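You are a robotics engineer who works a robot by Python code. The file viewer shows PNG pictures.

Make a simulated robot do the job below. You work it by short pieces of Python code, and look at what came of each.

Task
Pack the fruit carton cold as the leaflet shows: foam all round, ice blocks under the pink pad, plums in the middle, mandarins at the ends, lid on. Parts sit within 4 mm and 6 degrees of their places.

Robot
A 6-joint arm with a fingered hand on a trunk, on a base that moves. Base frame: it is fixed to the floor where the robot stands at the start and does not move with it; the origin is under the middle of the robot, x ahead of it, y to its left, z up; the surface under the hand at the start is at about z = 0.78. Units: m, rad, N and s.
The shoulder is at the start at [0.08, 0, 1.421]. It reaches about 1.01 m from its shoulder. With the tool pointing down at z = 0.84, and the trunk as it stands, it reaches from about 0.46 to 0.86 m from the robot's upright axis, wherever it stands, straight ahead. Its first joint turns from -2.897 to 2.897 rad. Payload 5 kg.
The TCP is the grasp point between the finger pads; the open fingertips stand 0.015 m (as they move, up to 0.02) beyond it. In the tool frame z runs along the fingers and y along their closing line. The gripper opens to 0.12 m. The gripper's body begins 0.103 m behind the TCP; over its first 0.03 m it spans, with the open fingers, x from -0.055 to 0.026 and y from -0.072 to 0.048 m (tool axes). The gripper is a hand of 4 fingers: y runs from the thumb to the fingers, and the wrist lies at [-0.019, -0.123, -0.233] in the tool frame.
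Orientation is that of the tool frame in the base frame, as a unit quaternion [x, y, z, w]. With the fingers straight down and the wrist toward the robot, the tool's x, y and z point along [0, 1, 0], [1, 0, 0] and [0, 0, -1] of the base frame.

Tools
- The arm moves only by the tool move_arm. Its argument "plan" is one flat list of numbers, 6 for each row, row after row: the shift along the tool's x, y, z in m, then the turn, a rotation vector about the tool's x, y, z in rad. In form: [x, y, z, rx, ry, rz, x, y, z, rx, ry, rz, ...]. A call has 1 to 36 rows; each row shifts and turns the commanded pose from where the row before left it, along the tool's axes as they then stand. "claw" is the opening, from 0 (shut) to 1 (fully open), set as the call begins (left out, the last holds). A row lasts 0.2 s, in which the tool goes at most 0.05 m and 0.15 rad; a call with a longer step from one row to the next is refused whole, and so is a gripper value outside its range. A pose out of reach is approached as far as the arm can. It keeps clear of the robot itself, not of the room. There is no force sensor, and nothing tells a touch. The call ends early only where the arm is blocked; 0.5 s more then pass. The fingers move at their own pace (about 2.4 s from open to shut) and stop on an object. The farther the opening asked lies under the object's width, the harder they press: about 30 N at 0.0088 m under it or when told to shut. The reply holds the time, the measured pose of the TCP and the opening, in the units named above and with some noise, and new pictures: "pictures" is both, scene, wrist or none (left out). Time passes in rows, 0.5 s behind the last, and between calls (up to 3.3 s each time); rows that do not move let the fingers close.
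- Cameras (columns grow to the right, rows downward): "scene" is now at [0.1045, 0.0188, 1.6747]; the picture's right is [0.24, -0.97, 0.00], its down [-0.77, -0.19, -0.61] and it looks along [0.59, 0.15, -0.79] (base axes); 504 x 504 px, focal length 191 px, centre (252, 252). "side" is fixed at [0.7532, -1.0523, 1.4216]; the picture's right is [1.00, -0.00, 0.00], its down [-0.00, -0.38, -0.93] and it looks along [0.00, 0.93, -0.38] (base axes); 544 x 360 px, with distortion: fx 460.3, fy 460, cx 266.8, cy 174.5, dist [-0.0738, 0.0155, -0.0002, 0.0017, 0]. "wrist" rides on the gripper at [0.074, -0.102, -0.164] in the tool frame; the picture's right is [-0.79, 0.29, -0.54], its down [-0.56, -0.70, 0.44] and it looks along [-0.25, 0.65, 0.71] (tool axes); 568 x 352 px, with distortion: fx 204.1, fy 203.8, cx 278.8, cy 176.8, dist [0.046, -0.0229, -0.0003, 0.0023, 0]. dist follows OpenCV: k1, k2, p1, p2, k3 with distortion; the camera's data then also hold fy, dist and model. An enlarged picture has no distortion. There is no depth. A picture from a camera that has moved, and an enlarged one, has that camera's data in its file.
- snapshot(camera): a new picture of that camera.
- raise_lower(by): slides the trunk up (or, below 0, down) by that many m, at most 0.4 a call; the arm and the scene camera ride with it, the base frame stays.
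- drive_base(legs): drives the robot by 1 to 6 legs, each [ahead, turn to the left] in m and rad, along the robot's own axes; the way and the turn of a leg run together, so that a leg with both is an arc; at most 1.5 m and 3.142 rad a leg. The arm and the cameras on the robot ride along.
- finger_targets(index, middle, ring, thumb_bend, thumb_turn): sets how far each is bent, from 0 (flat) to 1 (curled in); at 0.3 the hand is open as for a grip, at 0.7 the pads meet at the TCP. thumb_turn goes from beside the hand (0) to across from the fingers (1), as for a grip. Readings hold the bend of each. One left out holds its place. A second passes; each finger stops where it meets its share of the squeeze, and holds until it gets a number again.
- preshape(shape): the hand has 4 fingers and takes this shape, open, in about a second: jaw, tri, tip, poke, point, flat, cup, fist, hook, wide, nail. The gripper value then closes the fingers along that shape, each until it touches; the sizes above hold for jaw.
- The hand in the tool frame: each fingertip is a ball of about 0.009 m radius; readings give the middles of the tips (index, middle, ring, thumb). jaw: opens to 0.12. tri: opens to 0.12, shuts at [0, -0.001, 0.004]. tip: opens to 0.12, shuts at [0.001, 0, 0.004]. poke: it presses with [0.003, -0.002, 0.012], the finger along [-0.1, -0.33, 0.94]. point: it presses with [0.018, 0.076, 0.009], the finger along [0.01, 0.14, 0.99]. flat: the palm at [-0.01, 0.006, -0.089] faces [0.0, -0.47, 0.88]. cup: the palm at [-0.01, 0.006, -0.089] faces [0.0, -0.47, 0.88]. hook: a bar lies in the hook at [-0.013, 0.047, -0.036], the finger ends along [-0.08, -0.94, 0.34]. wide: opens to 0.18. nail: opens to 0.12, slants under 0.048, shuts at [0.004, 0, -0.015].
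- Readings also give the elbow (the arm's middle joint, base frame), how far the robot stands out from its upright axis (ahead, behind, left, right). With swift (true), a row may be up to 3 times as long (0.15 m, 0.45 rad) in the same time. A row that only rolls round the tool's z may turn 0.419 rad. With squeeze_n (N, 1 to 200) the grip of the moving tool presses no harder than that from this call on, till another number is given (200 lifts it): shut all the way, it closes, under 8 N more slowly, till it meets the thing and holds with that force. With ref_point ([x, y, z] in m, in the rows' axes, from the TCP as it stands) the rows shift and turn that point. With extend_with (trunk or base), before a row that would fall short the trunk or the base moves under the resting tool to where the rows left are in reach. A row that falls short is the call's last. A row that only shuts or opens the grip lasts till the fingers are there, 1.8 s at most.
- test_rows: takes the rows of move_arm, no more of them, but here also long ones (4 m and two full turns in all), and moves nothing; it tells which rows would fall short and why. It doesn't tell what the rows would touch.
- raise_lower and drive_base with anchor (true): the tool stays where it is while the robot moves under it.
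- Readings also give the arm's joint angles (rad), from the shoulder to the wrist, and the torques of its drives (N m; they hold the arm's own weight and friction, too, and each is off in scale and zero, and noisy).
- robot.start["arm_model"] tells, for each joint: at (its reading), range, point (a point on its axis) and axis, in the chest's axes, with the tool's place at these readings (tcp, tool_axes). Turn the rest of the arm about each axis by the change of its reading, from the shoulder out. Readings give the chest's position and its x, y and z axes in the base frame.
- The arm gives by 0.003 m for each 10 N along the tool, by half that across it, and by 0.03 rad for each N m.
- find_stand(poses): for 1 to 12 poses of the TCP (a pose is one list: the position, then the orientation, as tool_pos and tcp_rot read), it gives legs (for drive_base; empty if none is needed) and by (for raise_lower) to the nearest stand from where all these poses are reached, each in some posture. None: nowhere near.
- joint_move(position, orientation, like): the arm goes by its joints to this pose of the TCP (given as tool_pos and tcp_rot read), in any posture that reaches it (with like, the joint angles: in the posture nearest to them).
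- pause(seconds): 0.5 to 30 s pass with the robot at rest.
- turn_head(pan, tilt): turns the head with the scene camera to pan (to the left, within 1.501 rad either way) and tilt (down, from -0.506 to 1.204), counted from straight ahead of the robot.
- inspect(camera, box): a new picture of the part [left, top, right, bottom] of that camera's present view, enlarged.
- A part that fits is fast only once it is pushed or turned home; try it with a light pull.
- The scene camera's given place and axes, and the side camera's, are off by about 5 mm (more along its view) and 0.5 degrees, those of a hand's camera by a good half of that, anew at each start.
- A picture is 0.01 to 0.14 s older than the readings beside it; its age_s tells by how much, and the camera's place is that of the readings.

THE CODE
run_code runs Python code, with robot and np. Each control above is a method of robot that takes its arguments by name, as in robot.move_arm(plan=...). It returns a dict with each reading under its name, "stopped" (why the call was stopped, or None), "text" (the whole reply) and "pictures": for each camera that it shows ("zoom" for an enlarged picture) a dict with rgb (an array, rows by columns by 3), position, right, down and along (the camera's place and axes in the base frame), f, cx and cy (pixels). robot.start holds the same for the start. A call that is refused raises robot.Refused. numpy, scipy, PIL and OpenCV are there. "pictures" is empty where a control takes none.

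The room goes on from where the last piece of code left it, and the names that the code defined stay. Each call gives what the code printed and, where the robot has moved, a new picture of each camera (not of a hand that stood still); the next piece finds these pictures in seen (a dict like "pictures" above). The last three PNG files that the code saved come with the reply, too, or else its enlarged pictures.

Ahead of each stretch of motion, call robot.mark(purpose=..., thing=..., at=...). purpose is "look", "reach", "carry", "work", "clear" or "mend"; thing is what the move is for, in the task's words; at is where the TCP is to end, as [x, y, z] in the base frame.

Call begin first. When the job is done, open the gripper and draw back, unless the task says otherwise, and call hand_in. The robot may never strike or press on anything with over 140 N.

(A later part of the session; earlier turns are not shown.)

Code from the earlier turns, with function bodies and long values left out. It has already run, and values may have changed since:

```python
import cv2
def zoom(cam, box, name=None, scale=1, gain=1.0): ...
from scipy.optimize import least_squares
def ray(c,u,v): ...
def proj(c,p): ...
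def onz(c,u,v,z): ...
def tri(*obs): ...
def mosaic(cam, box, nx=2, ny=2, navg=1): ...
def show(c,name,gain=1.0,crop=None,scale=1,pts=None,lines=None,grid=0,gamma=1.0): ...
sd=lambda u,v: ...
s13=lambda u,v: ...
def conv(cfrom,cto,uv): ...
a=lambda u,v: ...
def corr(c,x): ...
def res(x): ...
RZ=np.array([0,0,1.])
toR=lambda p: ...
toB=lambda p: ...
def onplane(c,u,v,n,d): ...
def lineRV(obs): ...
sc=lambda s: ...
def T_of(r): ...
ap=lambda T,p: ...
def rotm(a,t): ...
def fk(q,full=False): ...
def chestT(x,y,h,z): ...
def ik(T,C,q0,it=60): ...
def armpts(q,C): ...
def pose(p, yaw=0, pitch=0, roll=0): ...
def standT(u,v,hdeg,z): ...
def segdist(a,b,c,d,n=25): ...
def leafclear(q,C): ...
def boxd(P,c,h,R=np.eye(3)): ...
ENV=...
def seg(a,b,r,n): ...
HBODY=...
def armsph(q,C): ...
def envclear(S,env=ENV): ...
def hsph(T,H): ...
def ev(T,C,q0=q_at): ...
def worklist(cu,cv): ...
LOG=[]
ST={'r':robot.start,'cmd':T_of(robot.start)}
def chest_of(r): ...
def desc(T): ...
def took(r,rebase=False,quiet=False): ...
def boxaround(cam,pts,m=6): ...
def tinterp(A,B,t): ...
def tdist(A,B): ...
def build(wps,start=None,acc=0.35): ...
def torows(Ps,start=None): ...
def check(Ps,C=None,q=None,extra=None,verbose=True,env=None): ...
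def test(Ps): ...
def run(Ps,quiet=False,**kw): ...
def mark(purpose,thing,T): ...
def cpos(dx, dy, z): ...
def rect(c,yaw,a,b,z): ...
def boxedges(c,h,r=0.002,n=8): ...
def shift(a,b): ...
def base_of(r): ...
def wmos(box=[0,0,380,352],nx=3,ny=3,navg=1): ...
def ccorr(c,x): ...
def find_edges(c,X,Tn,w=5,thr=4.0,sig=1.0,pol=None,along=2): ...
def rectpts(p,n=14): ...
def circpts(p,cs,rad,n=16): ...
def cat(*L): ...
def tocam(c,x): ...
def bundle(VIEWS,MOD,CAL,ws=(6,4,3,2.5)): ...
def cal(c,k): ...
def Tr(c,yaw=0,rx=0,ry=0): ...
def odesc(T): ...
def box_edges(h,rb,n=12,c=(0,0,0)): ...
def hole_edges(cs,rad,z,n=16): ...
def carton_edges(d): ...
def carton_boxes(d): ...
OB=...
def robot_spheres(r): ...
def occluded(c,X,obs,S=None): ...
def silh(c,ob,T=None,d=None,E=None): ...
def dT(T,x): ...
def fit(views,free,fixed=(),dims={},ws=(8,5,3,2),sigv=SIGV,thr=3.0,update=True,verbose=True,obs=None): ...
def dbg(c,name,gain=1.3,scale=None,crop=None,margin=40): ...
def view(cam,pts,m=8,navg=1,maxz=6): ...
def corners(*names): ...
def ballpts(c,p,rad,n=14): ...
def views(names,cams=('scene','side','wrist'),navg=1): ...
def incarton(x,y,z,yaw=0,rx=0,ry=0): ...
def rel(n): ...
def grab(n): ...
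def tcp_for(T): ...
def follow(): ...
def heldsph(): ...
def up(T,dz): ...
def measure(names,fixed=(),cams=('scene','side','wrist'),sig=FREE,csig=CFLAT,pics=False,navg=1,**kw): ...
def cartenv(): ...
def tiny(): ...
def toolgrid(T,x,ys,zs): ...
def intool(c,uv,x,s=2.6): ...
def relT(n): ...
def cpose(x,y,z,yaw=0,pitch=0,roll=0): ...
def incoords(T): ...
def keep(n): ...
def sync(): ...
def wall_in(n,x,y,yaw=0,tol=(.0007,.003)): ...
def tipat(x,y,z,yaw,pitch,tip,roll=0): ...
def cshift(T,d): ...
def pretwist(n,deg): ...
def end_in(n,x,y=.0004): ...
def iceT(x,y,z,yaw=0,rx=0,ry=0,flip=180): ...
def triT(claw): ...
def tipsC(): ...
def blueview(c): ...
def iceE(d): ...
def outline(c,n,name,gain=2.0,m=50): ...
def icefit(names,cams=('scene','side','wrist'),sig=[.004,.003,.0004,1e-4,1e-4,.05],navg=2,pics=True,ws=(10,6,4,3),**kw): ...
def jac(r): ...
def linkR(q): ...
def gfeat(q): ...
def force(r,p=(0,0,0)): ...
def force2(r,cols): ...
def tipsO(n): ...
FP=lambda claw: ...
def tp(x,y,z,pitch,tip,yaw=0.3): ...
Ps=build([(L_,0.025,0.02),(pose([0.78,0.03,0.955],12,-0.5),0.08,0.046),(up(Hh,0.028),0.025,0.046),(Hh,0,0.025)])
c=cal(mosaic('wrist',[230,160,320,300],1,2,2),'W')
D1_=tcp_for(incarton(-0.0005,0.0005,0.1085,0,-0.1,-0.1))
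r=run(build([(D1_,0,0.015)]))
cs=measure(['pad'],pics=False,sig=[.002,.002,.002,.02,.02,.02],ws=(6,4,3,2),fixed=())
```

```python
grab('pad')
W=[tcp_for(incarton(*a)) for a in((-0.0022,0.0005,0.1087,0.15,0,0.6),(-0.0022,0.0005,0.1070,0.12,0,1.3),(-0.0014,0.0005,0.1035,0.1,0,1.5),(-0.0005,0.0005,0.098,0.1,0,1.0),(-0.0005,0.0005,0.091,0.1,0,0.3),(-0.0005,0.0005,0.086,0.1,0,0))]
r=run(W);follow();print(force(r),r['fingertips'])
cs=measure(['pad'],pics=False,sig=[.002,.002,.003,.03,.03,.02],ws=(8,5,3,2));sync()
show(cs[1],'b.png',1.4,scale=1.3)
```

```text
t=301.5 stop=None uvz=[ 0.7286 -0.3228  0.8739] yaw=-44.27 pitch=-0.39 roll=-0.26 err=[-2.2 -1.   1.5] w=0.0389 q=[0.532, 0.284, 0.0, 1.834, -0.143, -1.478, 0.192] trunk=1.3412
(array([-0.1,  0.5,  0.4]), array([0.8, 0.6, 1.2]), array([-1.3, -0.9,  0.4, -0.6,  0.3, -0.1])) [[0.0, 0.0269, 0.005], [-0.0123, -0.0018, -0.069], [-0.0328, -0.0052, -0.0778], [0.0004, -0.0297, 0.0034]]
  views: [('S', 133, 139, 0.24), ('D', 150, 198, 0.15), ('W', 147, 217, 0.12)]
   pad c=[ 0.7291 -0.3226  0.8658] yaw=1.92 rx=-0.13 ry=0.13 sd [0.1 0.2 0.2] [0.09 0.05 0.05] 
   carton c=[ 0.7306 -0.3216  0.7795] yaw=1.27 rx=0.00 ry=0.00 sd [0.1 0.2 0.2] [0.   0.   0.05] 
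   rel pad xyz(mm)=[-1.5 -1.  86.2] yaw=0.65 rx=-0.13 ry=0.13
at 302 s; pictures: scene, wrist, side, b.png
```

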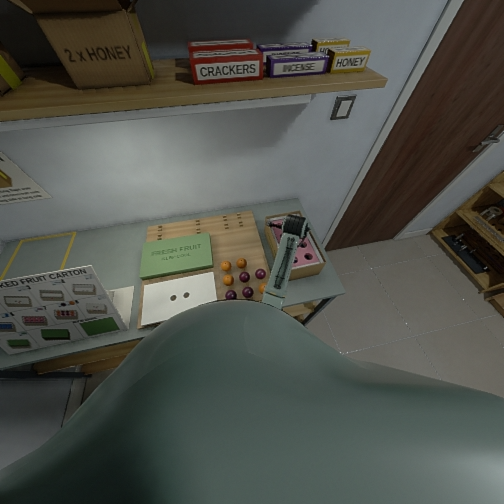

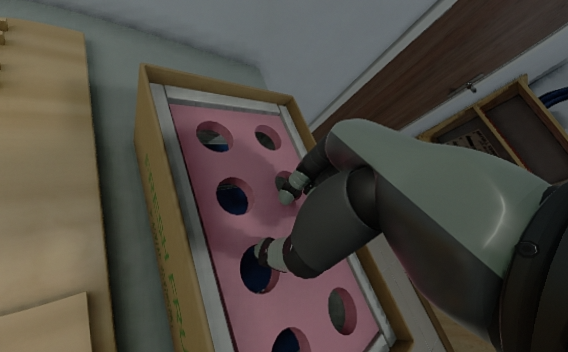

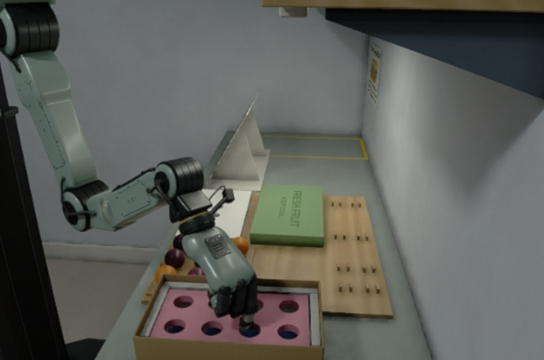

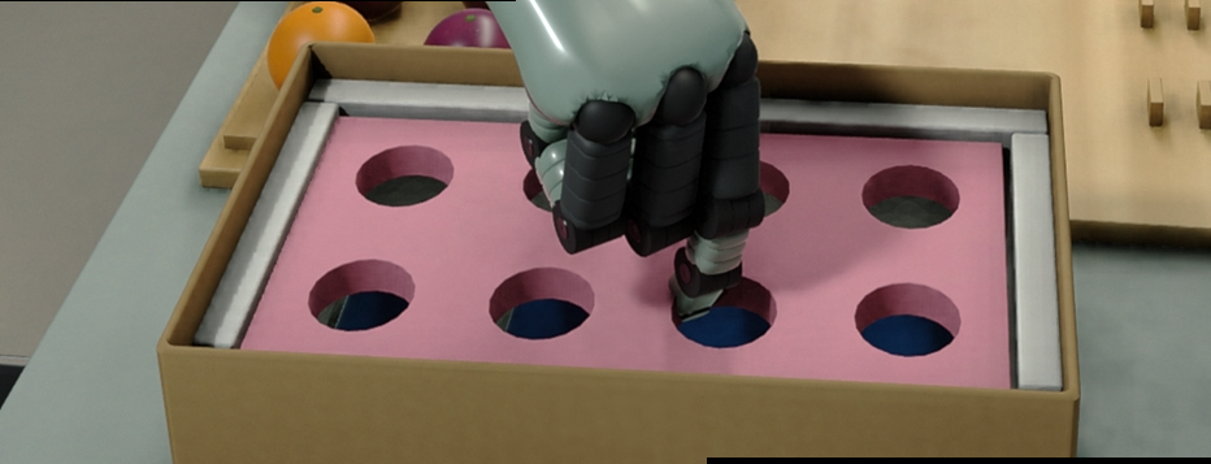

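```python
grab('pad')
Dn=tcp_for(incarton(-0.0002,0.0002,0.0455,0.2,0,0));Mid=tcp_for(incarton(-0.0003,0.0002,0.076,0.2,0,0))
r=run(build([(Mid,0.004,0.008),(up(Dn,0.006),0.003,0.014),(Dn,0,0.005)]));follow();print(force(r),tipsC())
cs=measure(['pad'],pics=False,sig=[.002,.002,.002,.02,.02,.02],ws=(8,5,3,2));sync()
show(cs[1],'b.png',1.4,scale=1.3)
```

```text
t=303.0 stop=None uvz=[ 0.7308 -0.3209  0.8327] yaw=-44.78 pitch=-0.36 roll=-0.01 err=[-1.2 -0.3  1. ] w=0.0389 q=[0.531, 0.251, 0.0, 1.758, -0.147, -1.374, 0.22] trunk=1.3412
(array([-0.9,  0.6,  1.4]), array([0.8, 0.6, 1.3]), array([-0. ,  0.5, -0.3,  0.1, -0. , -0.7])) [[18.9, -18.8, 48.4], [-10.2, -6.3, 122.2], [-27.3, -18.0, 131.0], [-20.1, 22.3, 49.6]]
  views: [('S', 120, 130, 0.22), ('D', 115, 162, 0.21), ('W', 134, 183, 0.11)]
   pad c=[ 0.7303 -0.3216  0.8255] yaw=1.62 rx=0.07 ry=0.17 sd [0.1 0.3 0.2] [0.12 0.06 0.06] 
   carton c=[ 0.7306 -0.3213  0.7794] yaw=1.25 rx=0.00 ry=0.00 sd [0.1 0.3 0.2] [0.   0.   0.05] 
   rel pad xyz(mm)=[-0.3 -0.3 46.1] yaw=0.37 rx=0.07 ry=0.17
at 303 s; pictures: scene, wrist, side, b.png
```

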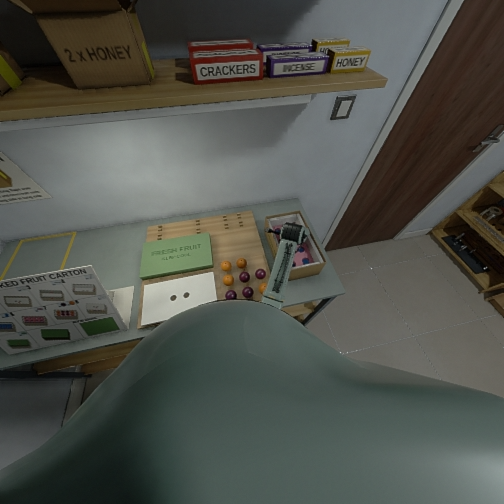

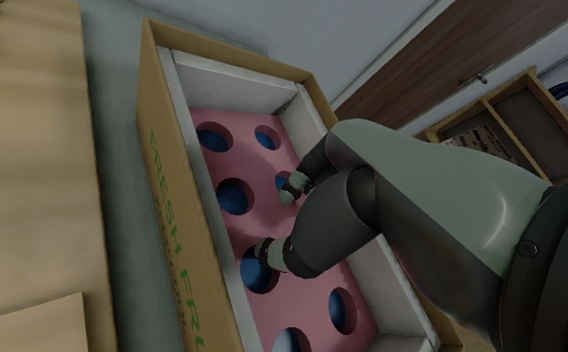

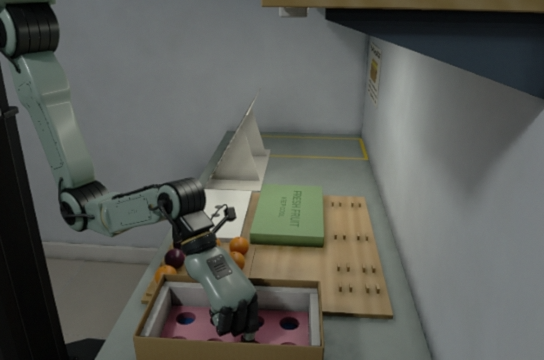

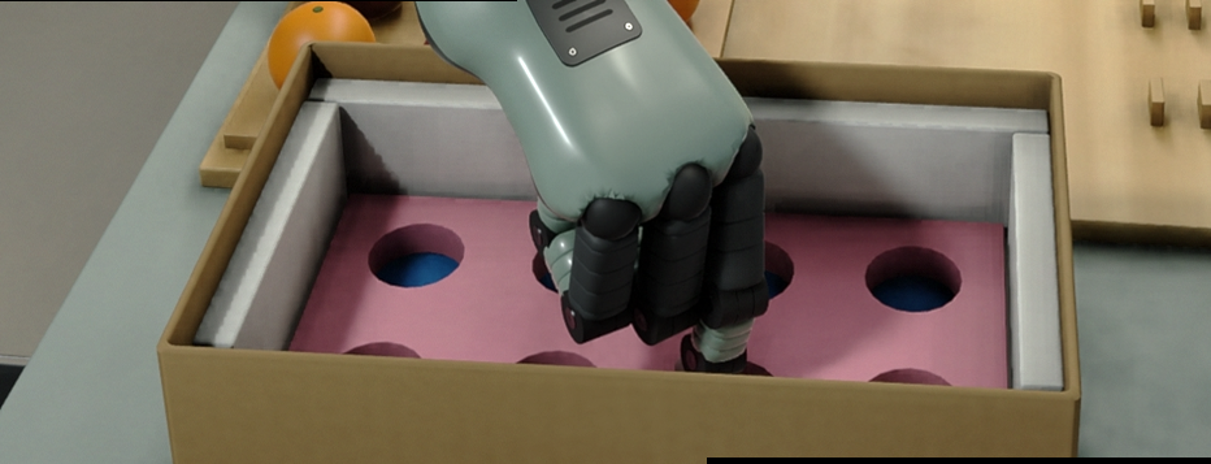

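```python
WA=cal(mosaic('wrist',[235,105,375,300],2,3,3),'W');WA['T']=T_of(ST['r']);WA['ft']=np.array(ST['r']['fingertips'])
show(WA,'c.png',2.6,scale=1.2,grid=50,gamma=0.7)
DA=view('side',ap(T_of(ST['r']),[[-.06,-.08,-.13],[.03,.08,.01],[-.06,.08,-.13],[.03,-.08,.01]]),m=4,navg=3);show(DA,'b.png',2.0,scale=2,grid=50,gamma=0.8)
```

```text
at 303 s; pictures: c.png, b.png
```

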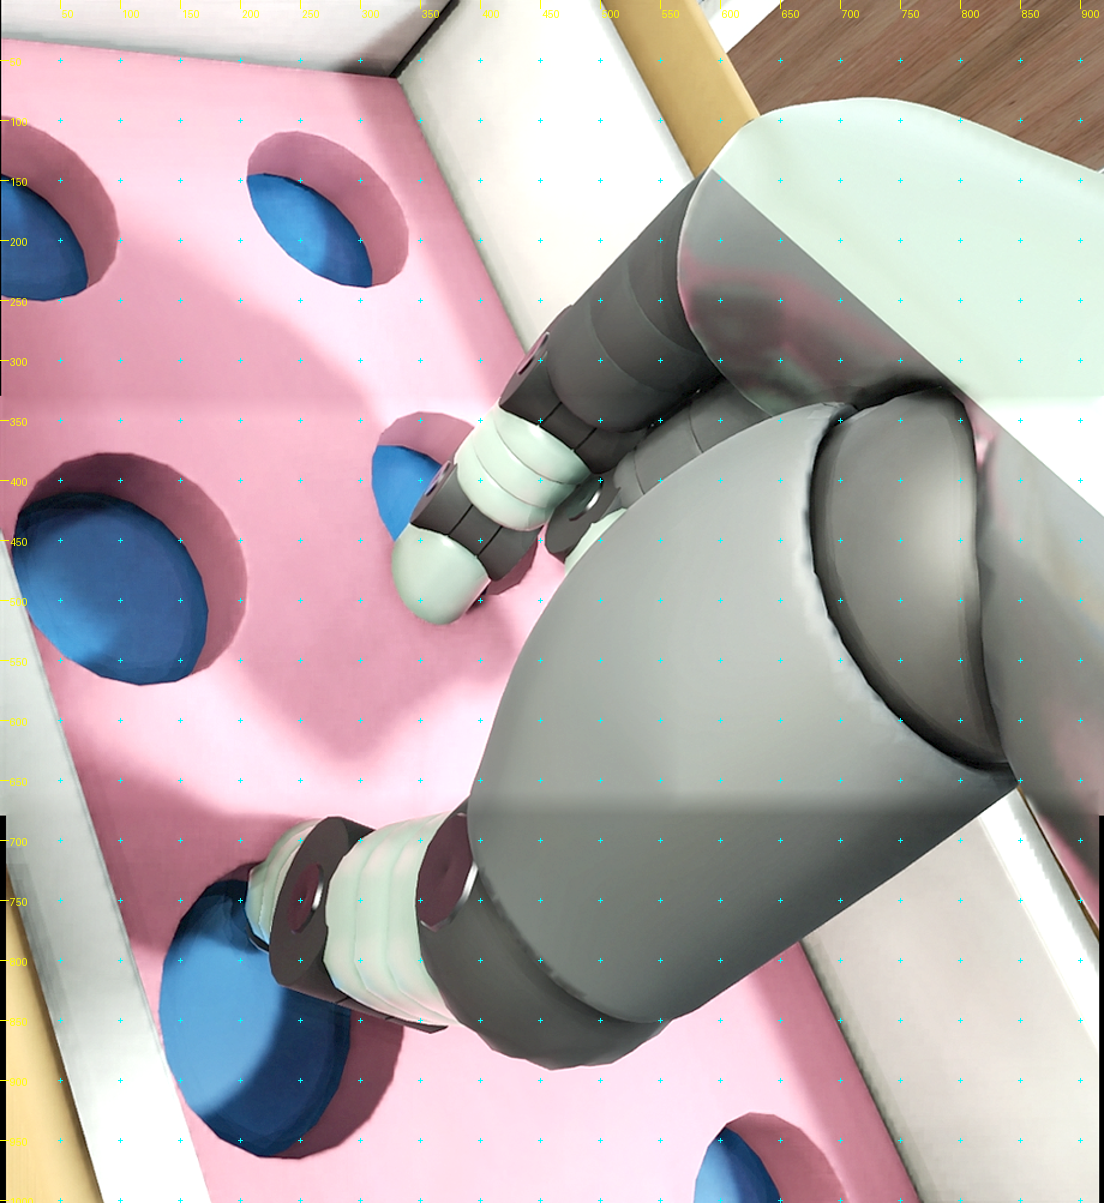

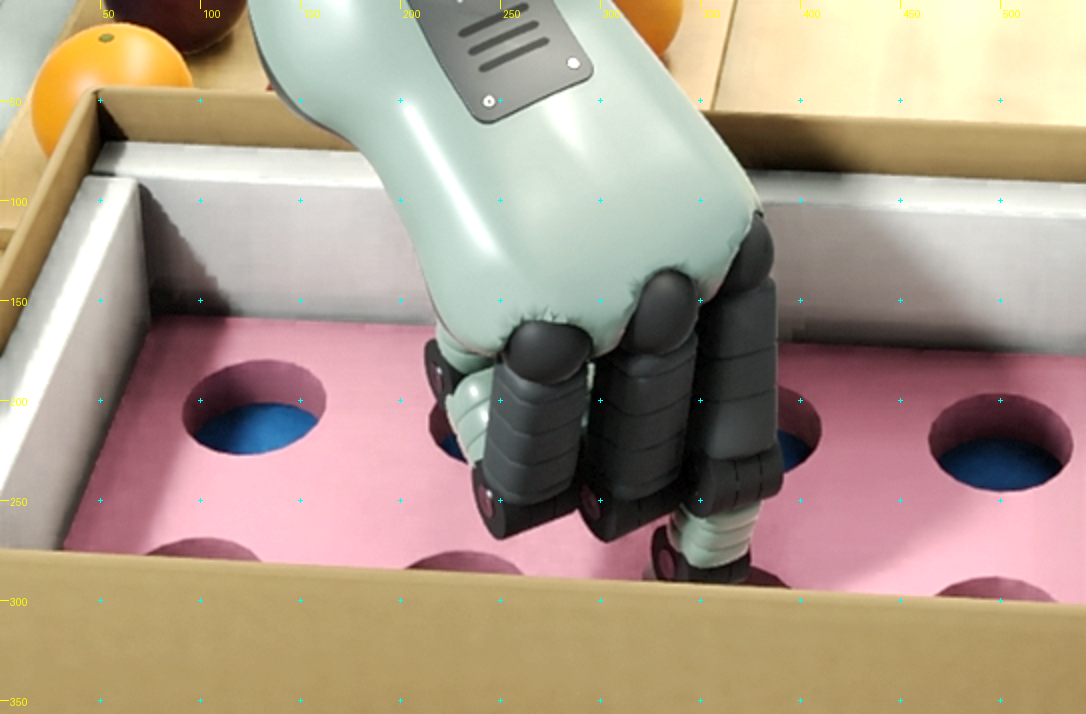

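```python
print(WA['ft'])
for nm,uv,xs in(('iDIP',(436,478),(.010,.012,.014)),('iPIP',(533,353),(.012,.015,.018)),('tIP',(307,897),(.011,.012)),('tMCP',(447,868),(.012,.014)),('mPIP',(585,508),(-.003,-.001)),('itip',(440,577),(0,))):
    print(nm,[intool(WA,uv,x,1.2).round(4).tolist() for x in xs])
T=WA['T']
def sideX(uv,x):
    return ap(np.linalg.inv(T),onplane(DA,*sc(2)(*uv),T[:3,0],T[:3,0]@T[:3,3]+x)).round(4)
print('ringPIP',sideX((489,503),-.044),'midPIP',sideX((591,503),-.022),'iDIP',sideX((662,560),-.008),sideX((662,560),-.006),'tIP',sideX((438,375),-.011))
FR0={'m1':(0.689,0.002),'m2':(0.689,-0.070),'m3':(0.617,0.002),'m4':(0.545,-0.142),'p1':(0.617,-0.070),'p2':(0.617,-0.142),'p3':(0.545,0.002),'p4':(0.545,-0.070)}
pts=[toB([u+a,v+b,z]) for u,v in FR0.values() for a in(-.03,.03) for b in(-.03,.03) for z in(.8,.85)]
FS=view('scene',pts,navg=3);FD=view('side',pts,navg=3)
for c,n in((FS,'a'),(FD,'b')):show(c,n+'.png',1.3,scale=1.6,pts=np.vstack([ballpts(c,toB([u,v,.82]),.025) for u,v in FR0.values()]))
```

```text
[[ 0.      0.0269  0.005 ]
 [-0.0123 -0.0018 -0.069 ]
 [-0.0328 -0.0052 -0.0778]
 [ 0.0004 -0.0297  0.0034]]
iDIP [[0.01, 0.0406, -0.0099], [0.012, 0.0361, -0.0148], [0.014, 0.0316, -0.0197]]
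iPIP [[0.012, 0.0532, -0.0356], [0.015, 0.0456, -0.042], [0.018, 0.0379, -0.0484]]
tIP [[0.011, -0.0417, -0.0218], [0.012, -0.0427, -0.0241]]
tMCP [[0.012, -0.0458, -0.0562], [0.014, -0.0477, -0.0598]]
mPIP [[-0.003, 0.0264, -0.0396], [-0.001, 0.0231, -0.0429]]
itip [[-0.0, 0.0279, -0.0034]]
ringPIP [-0.044   0.0128 -0.0366] midPIP [-0.022   0.0237 -0.0315] iDIP [-0.008   0.0328 -0.0122] [-0.006   0.0301 -0.0092] tIP [-0.011  -0.0616 -0.0108]
at 303 s; pictures: a.png, b.png
```

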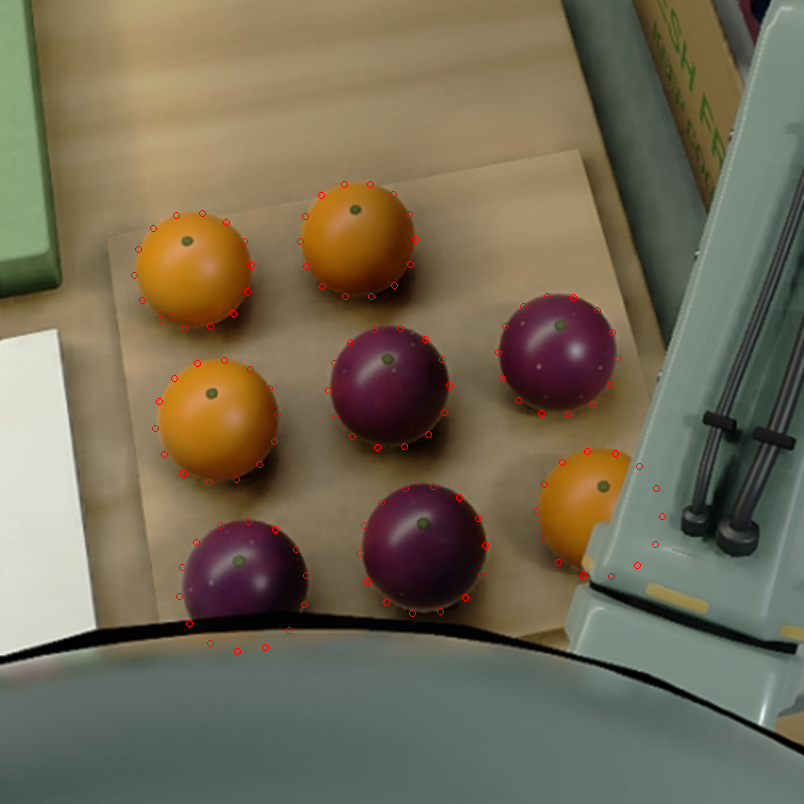

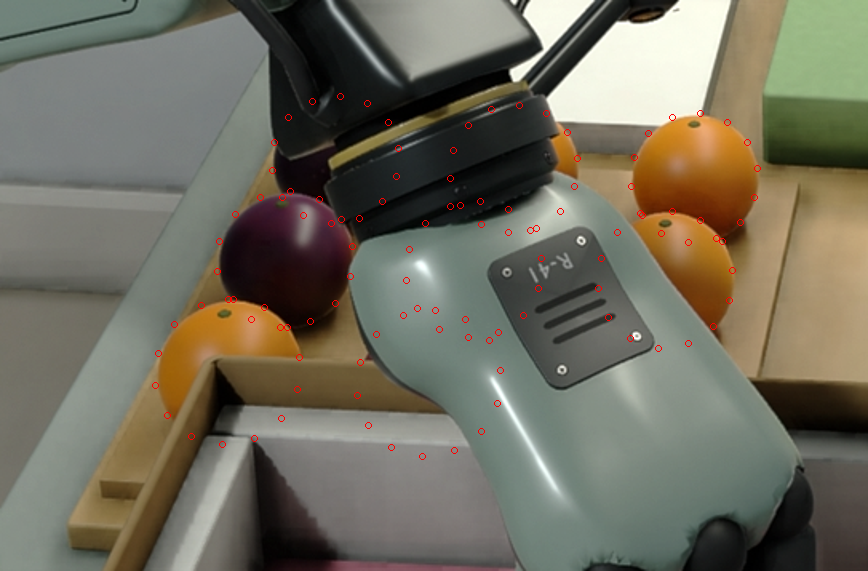

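```python
def tiphand(d,grip=True):
    """spheres of shape tip in the tool frame; d = distance of the two tip centres"""
    e=d-0.070;yi=d/2-0.002;yt=-d/2-0.002
    I=np.array([.0005,yi,.005]);ID=I+[.001,.0075-.1*e,-.020];IP=I+[.004,.0175-.2*e,-.0465];IM=np.array([.008,.031,-.092])
    Tt=np.array([0,yt,.0037]);TI=Tt+[0,-.009+.2*e,-.0265];TM=np.array([0,-.049-.08*e,-.062]);TB=np.array([-.004,-.036,-.11])
    S=seg(I,ID,.0092,3)+seg(ID,IP,.0100,5)+seg(IP,IM,.0108,6)+seg(Tt,TI,.0103,4)+seg(TI,TM,.0112,5)+seg(TM,TB,.0145,4)
    S+=[np.r_[Tt+[0,-.0065,.0085],.0025],np.r_[I+[0,.0068,.0065],.0022]]
    dz=0 if grip else .008
    S+=seg([-.012,.024,-.038],[-.012,-.002,-.043+dz],.0098,4)+seg([-.012,.024,-.038],[-.013,.034,-.09],.0108,5)
    S+=seg([-.034,.021,-.040],[-.033,-.005,-.050+dz],.0098,4)+seg([-.034,.021,-.040],[-.036,.028,-.09],.0108,5)
    return np.r_[np.array(S),HBODY]
RF=0.025
def gripT(beta):
    """fruit centre in the tool frame and tip distance, for a chord beta deg above the centre"""
    b=np.radians(beta);return np.array([0,-0.0015,0.0044+0.0335*np.sin(b)]),0.067*np.cos(b)+0.002
def Rtool(yaw,pitch,roll):
    R0=np.array([[0,1,0],[1,0,0],[0,0,-1.]]).T
    return rotm(RZ,np.radians(yaw))@R0@rotm(np.array([1.,0,0]),np.radians(pitch))@rotm(np.array([0,1.,0]),np.radians(roll))
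CB=[([0,.0795,.058],[.151,.0075,.0397]),([0,-.0788,.058],[.151,.0075,.0397]),([.1435,0,.058],[.0075,.07,.0397]),([-.1447,0,.058],[.0075,.07,.0397]),
    ([0,.0888,.057],[.156,.002,.057]),([0,-.0888,.057],[.156,.002,.057]),([.154,0,.057],[.002,.09,.057]),([-.154,0,.057],[.002,.09,.057])]
def seatclear(seat,nb,yaw,pitch,roll,beta,op=0.008):
    g,d=gripT(beta);R=Rtool(yaw,pitch,roll);c=np.r_[seat,0.068];out=9
    S=tiphand(d+op,False);P=(S[:,:3]-g)@R.T+c
    w=min((boxd(P,np.array(a),np.array(h))-S[:,3]).min() for a,h in CB);f=(P[:,2]-S[:,3]).min()-0.0517
    n=min([(np.linalg.norm(P-np.r_[k,.068],axis=1)-S[:,3]-RF).min() for k in nb]+[9])
    return w,n,f
SEATS={'P++':(.033,.034),'P+-':(.033,-.034),'P-+':(-.033,.034),'P--':(-.033,-.034),'M++':(.099,.034),'M+-':(.099,-.034),'M-+':(-.099,.034),'M--':(-.099,-.034)}
done=[]
for k,s in SEATS.items():
    print(k);best={}
    for beta in(3,8,12,16):
        res_=[]
        for yaw in range(-60,61,3):
            for pitch in range(-(beta+4),beta+5,2):
                for roll in(0,):
                    w,n,f=seatclear(s,done,yaw,pitch,roll,beta);res_.append((min(w,n,f+.004,.009)-1e-5*abs(pitch)-2e-6*abs(yaw),yaw,pitch,roll,w,n,f))
        b=max(res_);print('   beta',beta,b[1:4],np.round(np.array(b[4:])*1000,1))
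    done.append(s)
```

```text
P++
   beta 3 (0, 1, 0) [  25.2 9000.     7.6]
   beta 8 (0, 0, 0) [  25.8 9000.    10.7]
   beta 12 (0, 0, 0) [  25.9 9000.    13. ]
   beta 16 (0, 0, 0) [  26.2 9000.    15.2]
P+-
   beta 3 (18, 1, 0) [ 9.3 32.2  7.6]
   beta 8 (3, 0, 0) [ 9.1 41.5 10.7]
   beta 12 (3, 0, 0) [ 9.9 41.4 13. ]
   beta 16 (0, 0, 0) [ 9.5 43.1 15.2]
P-+
   beta 3 (30, -7, 0) [4.8 5.1 2.3]
   beta 8 (30, -10, 0) [6.9 6.6 2.9]
   beta 12 (30, -12, 0) [8.6 8.3 3.7]
   beta 16 (30, -12, 0) [9.7 9.5 6. ]
P--
   beta 3 (-33, -7, 0) [4.6 5.9 2.3]
   beta 8 (-33, -10, 0) [7.  7.4 2.9]
   beta 12 (-33, -10, 0) [7.8 8.3 5.2]
   beta 16 (-33, -12, 0) [ 9.6 10.1  6. ]
M++
   beta 3 (42, -7, 0) [-3.1  9.8  2.3]
   beta 8 (45, -12, 0) [ 0.2 11.7  1.3]
   beta 12 (45, -16, 0) [3.6 9.5 0.7]
   beta 16 (45, -18, 0) [5.1 8.7 1.5]
M+-
   beta 3 (-48, -7, 0) [-2.8 11.3  2.3]
   beta 8 (-48, -12, 0) [ 0.1 11.1  1.3]
   beta 12 (-48, -16, 0) [3.  9.5 0.7]
   beta 16 (-48, -18, 0) [4.5 8.8 1.5]
M-+
   beta 3 (-45, 7, 0) [-2.1 12.1  3.3]
   beta 8 (-45, 12, 0) [ 0.9 11.9  2.5]
   beta 12 (-45, 16, 0) [3.1 9.5 1.8]
   beta 16 (-45, 20, 0) [5.1 6.7 1.2]
M--
   beta 3 (45, 7, 0) [-2.7 12.8  3.3]
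   beta 8 (45, 12, 0) [ 0.3 11.6  2.5]
   beta 12 (45, 16, 0) [2.4 9.3 1.8]
   beta 16 (45, 20, 0) [4.4 6.4 1.2]
at 303 s; pictures: none, as the robot has not moved
```

```python
def ballring(c,p,rad,n=48):
    v=p-c['position'];L=np.linalg.norm(v);v/=L;a=np.cross(v,[.3,.2,.9]);a/=np.linalg.norm(a);b=np.cross(v,a);t=np.arange(n)*2*np.pi/n
    rr=rad*np.sqrt(1-(rad/L)**2);cc=p-v*rad**2/L
    return cc+rr*(np.cos(t)[:,None]*a+np.sin(t)[:,None]*b),(-np.sin(t)[:,None]*a+np.cos(t)[:,None]*b)
FRU={k:dict(p=toB([u,v,.82]),r=.025) for k,(u,v) in FR0.items()}
def chroma(c):
    a=cv2.GaussianBlur(c['rgb'].astype(np.float32),(0,0),0.6);s=a.sum(2,keepdims=True)+30
    d=dict(c);d.pop('f32',None);d['rgb']=np.clip(a/s*520,0,255).astype(np.uint8);return d
def ballfit(cs,k,ws=(10,6,3),sig=(.004,.004,.004,.0003),hand=None,obs=None,verbose=True,useraw=False):
    f=FRU[k];x0=np.r_[f['p'],f['r']];x=x0.copy();sg=np.array(sig)
    obs={n:OB[n] for n in('carton','L1','L2','E1','E2','pad','lid')} if obs is None else obs
    for c in cs:
        if 'chr' not in c:c['chr']=chroma(c)
    oth=np.array([np.r_[g['p'],g['r']+.0008] for n,g in FRU.items() if n!=k])
    for w in ws:
        M=[]
        for c in cs:
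            X,t=ballring(c,x[:3],x[3]);S=np.r_[oth,c['S'] if hand is None else hand];vis=~occluded(c,X,obs,S)
            kk=float(np.clip(c['f']/np.linalg.norm(x[:3]-c['position'])/1800,1,2.5))
            p,n,ok,st=find_edges(c if useraw else c['chr'],X,t,w=w*kk,thr=2.5/kk,sig=0.9*kk**.5);M.append((p,n,ok&vis,kk))
        def F(x,parts=False):
            r=[((proj(c,ballring(c,x[:3],x[3])[0][m[2]])-m[0][m[2]])*m[1][m[2]]).sum(1)/m[3] for c,m in zip(cs,M)]
            if parts:return r
            r=np.concatenate(r)/(0.25*w);return np.r_[np.sign(r)*np.sqrt(np.log1p(r*r))*0.7,(x-x0)/sg]
        s=least_squares(F,x,x_scale=sg,max_nfev=15);x=s.x
    f['p']=x[:3];f['r']=x[3];sd=np.sqrt(np.diag(np.linalg.inv(s.jac.T@s.jac)))
    for c,m in zip(cs,M):c['dbg']=(proj(c,ballring(c,x[:3],x[3])[0]),m[0][m[2]])
    if verbose:print(k,'room',toR(x[:3]).round(4),'carton',(ap(np.linalg.inv(OB['carton']['T']),x[:3])*1000).round(1),'r',round(x[3]*1000,2),'sd',(sd*1000).round(1),[(len(r),round(float(np.median(np.abs(r))),2) if len(r) else None) for r in F(x,True)])
for k in FRU:ballfit([FS,FD],k,sig=(.003,.003,.001,.001))
C=chest_of(ST['r']);q0=np.array(ST['r']['joint angles'])
def fruitT(pR,yaw,pitch,beta):
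    g,d=gripT(beta);T=pose(pR,yaw,pitch);T[:3,3]-=T[:3,:3]@g;return T
for dz in(0,0.08):
  C2=C.copy();C2[2,3]+=dz
  for k in('p3','p4','m4','p1'):
    u,v=FR0[k]
    for pitch in(-15,0,15):
        print(dz,k,pitch,[(yaw,)+tuple(float(round(x,2)) for x in(lambda q,e:(q[3],q[5],e*10))(*ik(up(fruitT([u,v,.82],yaw,pitch,12),h),C2,q0))) for yaw in(-45,0,45) for h in(0.12,)])
```

```text
m1 room [0.6895 0.0016 0.8199] carton [-34.1 323.8  40.5] r 24.36 sd [0.1 0.2 0.2 0.1] [(48, 0.26), (37, 0.29)]
m2 room [ 0.6895 -0.07    0.8204] carton [-35.6 252.2  41. ] r 24.45 sd [0.2 0.2 0.3 0.1] [(48, 0.16), (22, 0.58)]
m3 room [0.6177 0.0014 0.82  ] carton [-105.8  325.1   40.6] r 24.37 sd [0.5 0.2 1.  0.1] [(48, 0.26), (0, None)]
m4 room [ 0.5463 -0.1428  0.8201] carton [-180.4  182.5   40.7] r 24.69 sd [0.2 0.3 0.4 0.2] [(14, 0.18), (28, 0.9)]
p1 room [ 0.6181 -0.0703  0.82  ] carton [-107.   253.4   40.6] r 24.05 sd [0.5 0.2 1.  0.1] [(48, 0.24), (0, None)]
p2 room [ 0.6179 -0.1422  0.8208] carton [-108.7  181.6   41.4] r 23.94 sd [0.3 0.2 0.7 0.1] [(46, 0.17), (2, 1.4)]
p3 room [0.5462 0.001  0.82  ] carton [-177.3  326.3   40.6] r 23.74 sd [0.5 0.2 1.  0.2] [(39, 0.22), (0, None)]
p4 room [ 0.546  -0.0706  0.8203] carton [-179.1  254.7   40.9] r 24.08 sd [0.1 0.2 0.2 0.1] [(48, 0.25), (21, 0.33)]
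0 p3 -15 [(-45, 2.57, -1.92, 0.05), (0, 2.57, -1.32, 1.01), (45, 2.52, -1.89, 0.0)]
0 p3 0 [(-45, 2.57, -2.01, 0.3), (0, 2.57, -1.86, 0.67), (45, 2.55, -2.01, 0.33)]
0 p3 15 [(-45, 2.57, -2.01, 1.38), (0, 2.57, -2.01, 0.89), (45, 2.51, -2.01, 1.4)]
0 p4 -15 [(-45, 2.57, -1.72, 0.4), (0, 2.57, -1.45, 0.71), (45, 2.41, -2.01, 0.07)]
0 p4 0 [(-45, 2.57, -1.99, 0.38), (0, 2.57, -1.89, 0.46), (45, 2.47, -2.01, 0.71)]
0 p4 15 [(-45, 2.57, -2.01, 1.14), (0, 2.56, -2.01, 0.99), (45, 2.47, -2.01, 1.62)]
0 m4 -15 [(-45, 2.57, -1.52, 0.51), (0, 2.57, -1.62, 0.17), (45, 2.27, -2.01, 0.43)]
0 m4 0 [(-45, 2.57, -1.91, 0.31), (0, 2.57, -1.95, 0.04), (45, 2.34, -2.01, 1.0)]
0 m4 15 [(-45, 2.53, -2.01, 0.98), (0, 2.48, -2.01, 0.99), (45, 2.38, -2.01, 1.75)]
0 p1 -15 [(-45, 2.49, -1.7, 0.0), (0, 2.56, -1.47, 0.0), (45, 2.27, -1.92, 0.0)]
0 p1 0 [(-45, 2.47, -1.98, 0.0), (0, 2.5, -1.87, 0.0), (45, 2.29, -2.01, 0.36)]
0 p1 15 [(-45, 2.38, -2.01, 0.94), (0, 2.35, -2.01, 0.67), (45, 2.25, -2.01, 1.15)]
0.08 p3 -15 [(-45, 2.4, -1.74, 0.0), (0, 2.53, -1.01, 0.0), (45, 2.35, -1.71, 0.0)]
0.08 p3 0 [(-45, 2.46, -1.84, 0.0), (0, 2.53, -1.51, 0.0), (45, 2.4, -1.84, 0.0)]
0.08 p3 15 [(-45, 2.43, -2.01, 0.08), (0, 2.44, -1.91, 0.0), (45, 2.36, -2.01, 0.08)]
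0.08 p4 -15 [(-45, 2.46, -1.49, 0.0), (0, 2.5, -1.17, 0.0), (45, 2.25, -1.88, 0.0)]
0.08 p4 0 [(-45, 2.49, -1.7, 0.0), (0, 2.5, -1.57, 0.0), (45, 2.32, -1.96, 0.0)]
0.08 p4 15 [(-45, 2.43, -1.97, 0.0), (0, 2.41, -1.92, 0.0), (45, 2.32, -2.01, 0.34)]
0.08 m4 -15 [(-45, 2.47, -1.25, 0.0), (0, 2.42, -1.37, 0.0), (45, 2.12, -1.99, 0.0)]
0.08 m4 0 [(-45, 2.47, -1.6, 0.0), (0, 2.42, -1.66, 0.0), (45, 2.21, -2.01, 0.19)]
0.08 m4 15 [(-45, 2.38, -1.93, 0.0), (0, 2.34, -1.95, 0.0), (45, 2.23, -2.01, 0.56)]
0.08 p1 -15 [(-45, 2.33, -1.49, 0.0), (0, 2.39, -1.19, 0.0), (45, 2.12, -1.77, 0.0)]
0.08 p1 0 [(-45, 2.33, -1.72, 0.0), (0, 2.35, -1.58, 0.0), (45, 2.16, -1.9, 0.0)]
0.08 p1 15 [(-45, 2.25, -1.96, 0.0), (0, 2.23, -1.9, 0.0), (45, 2.13, -2.01, 0.13)]
at 303 s; pictures: none, as the robot has not moved
```

```python
RF=0.0246;ZS=0.0517+np.sqrt(RF**2-0.0189**2);print(ZS)
def gripT(beta):
    b=np.radians(beta);return np.array([0,-0.0015,0.0044+0.033*np.sin(b)]),0.066*np.cos(b)+0.002
def trayclear(k,left,yaw,pitch,beta,op=0.014):
    g,d=gripT(beta);R=Rtool(yaw,pitch,0);c=toR(FRU[k]['p']);S=tiphand(d+op,False);P=(S[:,:3]-g)@R.T+c
    n=min([(np.linalg.norm(P-toR(FRU[j]['p']),axis=1)-S[:,3]-RF).min() for j in left if j!=k]+[9])
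    l=(boxd(P,np.array([.805,.219,.808]),np.array([.097,.162,.018]))-S[:,3]).min()
    cw=min((boxd(P,*ENV['cw%d'%i])-S[:,3]).min() for i in range(4))
    return min(n,l,cw-.004)
def seatT(s,yaw,pitch,beta,dz=0):
    g,d=gripT(beta);T=cpose(s[0],s[1],ZS+dz,yaw,pitch);T[:3,3]-=T[:3,:3]@g;return T
def ikm(T,C):
    q,e=ik(T,C,q0);return -1 if e>1e-3 else min(2.57-q[3],2.007+q[5],q[3]-.4)
cartenv()
PLAN=[('p2','P++',8,0,range(-24,25,6)),('p1','P+-',8,0,range(-24,25,6)),('p4','P-+',10,-8,[30]),('p3','P--',10,-8,[-33]),('m2','M++',12,-15,[45]),('m1','M-+',12,15,[-45]),('m3','M--',12,15,[45]),('m4','M+-',12,-15,[-47])]
for dz in(0.10,0.14):
    C2=C.copy();C2[2,3]+=dz;left=list(FRU);done=[];print('dz',dz)
    for k,sn,beta,pitch,yaws in PLAN:
        s=SEATS[sn];pk=[(y,trayclear(k,left,y,pitch,beta),min(ikm(up(fruitT(toR(FRU[k]['p']),y,pitch,beta),h),C2) for h in(0,.11))) for y in range(-66,67,6)]
        pl=[(y,min(seatclear(s,done,y,pitch,0,beta)[:2]),min(ikm(seatT(s,y,pitch,beta,h),C2) for h in(0,.09))) for y in yaws]
        print(k,sn,'pick',[(y,int(c*1000),round(float(m),2)) for y,c,m in pk if c>.005 and m>0.03][::2]);print('      place',[(y,int(c*1000),round(float(m),2)) for y,c,m in pl])
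        left.remove(k);done.append(s)
```

```text
0.06744642816641286
dz 0.1
p2 P++ pick [(-60, 7, 0.34), (-48, 15, 0.33), (-36, 11, 0.31), (30, 6, 0.25), (42, 14, 0.14), (54, 11, 0.04)]
      place [(-24, 8, 0.62), (-18, 12, 0.61), (-12, 17, 0.6), (-6, 22, 0.57), (0, 25, 0.55), (6, 20, 0.51), (12, 16, 0.48), (18, 11, 0.44), (24, 7, 0.4)]
p1 P+- pick [(-60, 6, 0.24), (-48, 14, 0.32), (-36, 11, 0.29), (30, 7, 0.32), (42, 15, 0.22), (54, 11, 0.11)]
      place [(-24, 2, 0.66), (-18, 3, 0.64), (-12, 4, 0.62), (-6, 6, 0.6), (0, 8, 0.57), (6, 9, 0.54), (12, 10, 0.5), (18, 11, 0.47), (24, 7, 0.43)]
p4 P-+ pick [(-60, 5, 0.23), (-48, 14, 0.18), (-36, 23, 0.14), (-24, 27, 0.12), (-12, 28, 0.12), (0, 30, 0.14), (12, 29, 0.18), (24, 29, 0.23), (36, 23, 0.27), (48, 15, 0.13)]
      place [(30, 6, 0.31)]
p3 P-- pick [(-60, 28, 0.1), (-48, 20, 0.22), (-36, 13, 0.17), (-24, 6, 0.13), (30, 10, 0.19), (42, 17, 0.25), (54, 25, 0.21), (66, 27, 0.07)]
      place [(-33, 6, 0.72)]
m2 M++ pick [(-54, 9, 0.47), (-42, 15, 0.46), (-30, 18, 0.41), (-18, 25, 0.38), (-6, 35, 0.39), (6, 44, 0.42), (18, 37, 0.47), (30, 30, 0.55), (42, 22, 0.42), (54, 15, 0.27), (66, 10, 0.14)]
      place [(45, 3, -0.19)]
m1 M-+ pick [(-60, 29, 0.05), (-48, 22, 0.12), (-36, 15, 0.17), (-24, 9, 0.21), (18, 6, 0.23), (30, 11, 0.2), (42, 11, 0.16)]
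      place [(-45, 3, 0.24)]
m3 M-- pick [(-54, 88, 0.04), (-42, 92, 0.1), (-30, 82, 0.15), (-18, 70, 0.19), (-6, 58, 0.21), (6, 48, 0.2), (18, 40, 0.19), (30, 38, 0.15), (42, 42, 0.11), (54, 51, 0.06)]
      place [(45, 2, 0.02)]
m4 M+- pick [(-66, 42, 0.27), (-54, 46, 0.21), (-42, 52, 0.18), (-30, 53, 0.16), (-18, 48, 0.17), (-6, 45, 0.21), (6, 45, 0.26), (18, 46, 0.33), (30, 45, 0.25), (42, 44, 0.1)]
      place [(-47, 3, 0.9)]
dz 0.14
p2 P++ pick [(-60, 7, 0.45), (-48, 15, 0.42), (-36, 11, 0.4), (30, 6, 0.35), (42, 14, 0.24), (54, 11, 0.13)]
      place [(-24, 8, 0.73), (-18, 12, 0.72), (-12, 17, 0.7), (-6, 22, 0.68), (0, 25, 0.65), (6, 20, 0.61), (12, 16, 0.57), (18, 11, 0.53), (24, 7, 0.49)]
p1 P+- pick [(-60, 6, 0.34), (-48, 14, 0.41), (-36, 11, 0.38), (30, 7, 0.43), (42, 15, 0.32), (54, 11, 0.21)]
      place [(-24, 2, 0.76), (-18, 3, 0.75), (-12, 4, 0.73), (-6, 6, 0.7), (0, 8, 0.67), (6, 9, 0.63), (12, 10, 0.59), (18, 11, 0.52), (24, 7, 0.43)]
p4 P-+ pick [(-60, 5, 0.33), (-48, 14, 0.28), (-36, 23, 0.25), (-24, 27, 0.23), (-12, 28, 0.23), (0, 30, 0.25), (12, 29, 0.28), (24, 29, 0.33), (36, 23, 0.37), (48, 15, 0.22), (60, 6, 0.08)]
      place [(30, 6, 0.38)]
p3 P-- pick [(-66, 32, 0.11), (-54, 24, 0.27), (-42, 16, 0.3), (-30, 9, 0.26), (24, 7, 0.27), (36, 13, 0.32), (48, 21, 0.38), (60, 27, 0.22)]
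      place [(-33, 6, 0.8)]
m2 M++ pick [(-54, 9, 0.56), (-42, 15, 0.55), (-30, 18, 0.5), (-18, 25, 0.48), (-6, 35, 0.48), (6, 44, 0.52), (18, 37, 0.57), (30, 30, 0.65), (42, 22, 0.49), (54, 15, 0.34), (66, 10, 0.21)]
      place [(45, 3, -1.0)]
m1 M-+ pick [(-66, 31, 0.13), (-54, 26, 0.19), (-42, 18, 0.25), (-30, 12, 0.3), (-18, 6, 0.34), (24, 9, 0.33), (36, 14, 0.29), (48, 7, 0.24)]
      place [(-45, 3, 0.36)]
m3 M-- pick [(-66, 85, 0.09), (-54, 88, 0.16), (-42, 92, 0.22), (-30, 82, 0.28), (-18, 70, 0.31), (-6, 58, 0.33), (6, 48, 0.33), (18, 40, 0.31), (30, 38, 0.27), (42, 42, 0.23), (54, 51, 0.17), (66, 58, 0.11)]
      place [(45, 2, 0.12)]
m4 M+- pick [(-66, 42, 0.37), (-54, 46, 0.32), (-42, 52, 0.29), (-30, 53, 0.27), (-18, 48, 0.28), (-6, 45, 0.31), (6, 45, 0.36), (18, 46, 0.43), (30, 45, 0.33), (42, 44, 0.17), (54, 40, 0.04)]
      place [(-47, 3, 0.76)]
at 303 s; pictures: none, as the robot has not moved
```

```python
PLAN=[('p2','P++',8,-3,-33,-20),('p1','P+-',8,-3,33,15),('p4','P-+',10,-8,30,30),('p3','P--',10,-8,-38,-33),('m2','M++',12,-15,42,44),('m1','M-+',12,15,-42,-45),('m3','M--',12,15,25,45),('m4','M+-',12,-15,-20,-47)]
def cz(T,z): M=T.copy();M[2,3]=z;return M
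def repitch(T,dp):
    M=T.copy();M[:3,:3]=T[:3,:3]@rotm(np.array([1.,0,0]),np.radians(dp));return M
def path_pick(A,G,pA=0,pG=0):
    A2=cz(repitch(A,-.5*max(pA,0)),0.94);G2=cz(repitch(G,-.4*max(pG,0)),0.925)
    return build([(up(A,0.03),0.01,0.025),(A2,0.035,0.046),(G2,0.04,0.046),(up(G,0.035),0.015,0.03),(G,0,0.015)],start=A)
def path_place(G,H_,pG=0):
    G2=cz(repitch(G,-.4*max(pG,0)),0.94);H2=cz(repitch(H_,-.4*max(pG,0)),0.955)
    return build([(up(G,0.04),0.015,0.025),(G2,0.035,0.046),(H2,0.035,0.046),(up(H_,0.04),0.015,0.03),(H_,0,0.015)],start=G)
def sweep(Ps,d,grip,left,done,k=None,g=None):
    S0=tiphand(d,grip);out={}
    if g is not None:S0=np.r_[S0,[np.r_[g,RF]]]
    D=[tinterp(a,b,t) for a,b in zip(Ps[:-1],Ps[1:]) for t in(0,.25,.5,.75)]+[Ps[-1]]
    Ci=np.linalg.inv(OB['carton']['T'])
    for T in D:
        P=ap(T,S0[:,:3]);Pc=ap(Ci,P)
        v={'wall':min((boxd(Pc,np.array(a),np.array(h))-S0[:,3]).min() for a,h in CB),
           'tray':min([(np.linalg.norm(P-FRU[j]['p'],axis=1)-S0[:,3]-RF).min() for j in left if j!=k]+[9]),
           'seat':min([(np.linalg.norm(Pc-np.r_[s,ZS],axis=1)-S0[:,3]-RF).min() for s in done]+[9])}
        for a,b in v.items():out[a]=min(out.get(a,9),b)
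    return {a:round(float(b)*1000,1) for a,b in out.items() if b<.03}
for dz in(0.08,):
    C2=C.copy();C2[2,3]+=dz;left=list(FRU);done=[];print('dz',dz);A=up(ST['cmd'],dz);pA=0
    for k,sn,beta,pitch,yp,yq in PLAN:
        g,d=gripT(beta);G=fruitT(toR(FRU[k]['p']),yp,pitch,beta);H_=seatT(SEATS[sn],yq,pitch,beta)
        Ps=path_pick(A,G,pA,pitch);print(k,sn);check(Ps,C2,q0,env={'table':ENV['table']});print('     ',sweep([A]+Ps,d+.010,False,left,done[:-1],k))
        Ps=path_place(G,H_,pitch);check(Ps,C2,q0,env={'table':ENV['table']});print('     ',sweep([G]+Ps,d,True,left,done,k,g))
        left.remove(k);done.append(SEATS[sn]);A=H_;pA=pitch
```

```text
dz 0.08
p2 P++
rows=11 ikerr=0.0000 elbow=[1.77,2.24] wrist=-1.47 j7=[0.20,0.32] sh=-0.26 {}
      {'wall': 24.1, 'tray': 9.7}
rows=13 ikerr=0.0000 elbow=[1.59,2.28] wrist=-1.47 j7=[-0.25,0.31] sh=-0.25 {}
      {'wall': 11.3, 'tray': 12.0}
p1 P+-
rows=14 ikerr=0.0000 elbow=[1.61,2.15] wrist=-1.66 j7=[-1.03,-0.23] sh=-0.14 {}
      {'wall': 10.3, 'tray': 9.6}
rows=15 ikerr=0.0000 elbow=[1.17,2.17] wrist=-1.74 j7=[-1.10,-0.85] sh=-0.13 {}
      {'wall': 11.3, 'tray': 11.7, 'seat': 18.8}
p4 P-+
rows=15 ikerr=0.0000 elbow=[1.21,2.28] wrist=-1.70 j7=[-1.19,-0.94] sh=-0.33 {}
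      {'wall': 10.0, 'tray': 27.8}
rows=14 ikerr=0.0000 elbow=[1.42,2.31] wrist=-1.79 j7=[-1.31,-0.97] sh=-0.33 {}
      {'wall': 8.3, 'tray': 22.4, 'seat': 9.2}
p3 P--
rows=16 ikerr=0.0000 elbow=[1.45,2.42] wrist=-1.70 j7=[-1.28,1.15] sh=-0.44 {}
      {'wall': 6.3, 'tray': 15.1, 'seat': 6.7}
rows=17 ikerr=0.0000 elbow=[1.69,2.44] wrist=-1.58 j7=[-0.18,1.13] sh=-0.44 {}
      {'wall': 6.3, 'tray': 17.2, 'seat': 9.8}
m2 M++
rows=17 ikerr=0.0000 elbow=[1.69,1.98] wrist=-1.57 j7=[-1.26,-0.16] sh=0.02 {}
      {'wall': 6.3, 'tray': 22.9, 'seat': 7.6}
rows=14 ikerr=0.0000 elbow=[0.58,1.91] wrist=-1.67 j7=[-1.70,-1.05] sh=0.02 {}
      {'wall': 5.4, 'tray': 22.4, 'seat': 12.0}
m1 M-+
rows=19 ikerr=0.0000 elbow=[0.65,2.06] wrist=-1.77 j7=[-1.66,0.76] sh=0.08 {}
      {'wall': 2.9, 'tray': 19.2, 'seat': 10.3}
rows=15 ikerr=0.0000 elbow=[1.79,2.14] wrist=-1.83 j7=[0.11,0.76] sh=0.08 {}
      {'wall': 5.4, 'tray': 20.6, 'seat': 12.8}
m3 M--
rows=16 ikerr=0.0000 elbow=[1.82,2.23] wrist=-1.74 j7=[-0.49,0.12] sh=-0.06 {}
      {'wall': 2.5, 'seat': 10.4}
rows=16 ikerr=0.0093 elbow=[1.37,2.23] wrist=-2.01 j7=[-1.53,-0.46] sh=-0.06 {}
      {'wall': 4.7, 'seat': 11.6}
m4 M+-
rows=16 ikerr=0.0000 elbow=[1.39,2.38] wrist=-1.97 j7=[-1.52,-0.29] sh=-0.54 {}
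      {'wall': 1.8, 'seat': 10.2}
rows=16 ikerr=0.0000 elbow=[1.36,2.42] wrist=-1.16 j7=[-0.33,0.46] sh=-0.54 {}
      {'wall': 4.9, 'seat': 12.9}
at 303 s; pictures: none, as the robot has not moved
```

```python
mark('clear','pink pad',up(ST['cmd'],0.08))
r=run([ST['cmd']],claw=0.51,squeeze_n=200);print(r['fingertips']);ST['held']=None
r=took(robot.raise_lower(by=0.08));ST['cmd'][2,3]+=0.08;print(toR(T_of(r)[:3,3]-ST['cmd'][:3,3]),r['fingertips'])
OB['pad']['T']=incarton(-0.0003,-0.0003,0.0443,0.37)
cs=measure(['pad'],pics=True,sig=[.002,.002,.002,.02,.02,.02],ws=(8,5,3,2),navg=2);sync();keep('pad');cartenv()
```

```text
t=304.6 stop=None uvz=[ 0.7309 -0.3211  0.8324] yaw=-44.78 pitch=-0.36 roll=-0.01 err=[-1.1 -0.5  0.7] w=0.0615 q=[0.531, 0.251, 0.0, 1.756, -0.147, -1.374, 0.22] trunk=1.3412
[[-0.0009, 0.0392, 0.0047], [-0.0119, -0.0045, -0.0561], [-0.0335, -0.0082, -0.0661], [-0.0002, -0.0413, 0.0032]]
t=305.9 stop=None uvz=[ 0.7303 -0.3217  0.9139] yaw=-44.78 pitch=-0.36 roll=-0.01 err=[-1.8 -1.  82.2] w=0.0615 q=[0.531, 0.253, 0.0, 1.758, -0.147, -1.377, 0.218] trunk=1.4195
[-0.0018 -0.001   0.0022] [[-0.0009, 0.0392, 0.0047], [-0.0121, -0.005, -0.0556], [-0.0335, -0.0082, -0.0661], [-0.0002, -0.0413, 0.0032]]
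  views: [('S', 106, 110, 0.24), ('D', 133, 180, 0.18), ('W', 146, 201, 0.13)]
   pad c=[ 0.7302 -0.3217  0.8238] yaw=1.55 rx=-0.05 ry=0.02 sd [0.1 0.3 0.2] [0.13 0.07 0.06] 
   carton c=[ 0.7305 -0.321   0.7794] yaw=1.23 rx=0.00 ry=0.00 sd [0.1 0.3 0.2] [0.   0.   0.05] 
   rel pad xyz(mm)=[-0.3 -0.7 44.4] yaw=0.32 rx=-0.05 ry=0.02
at 306 s; pictures: scene, wrist, side, a.png, b.png, c.png
```

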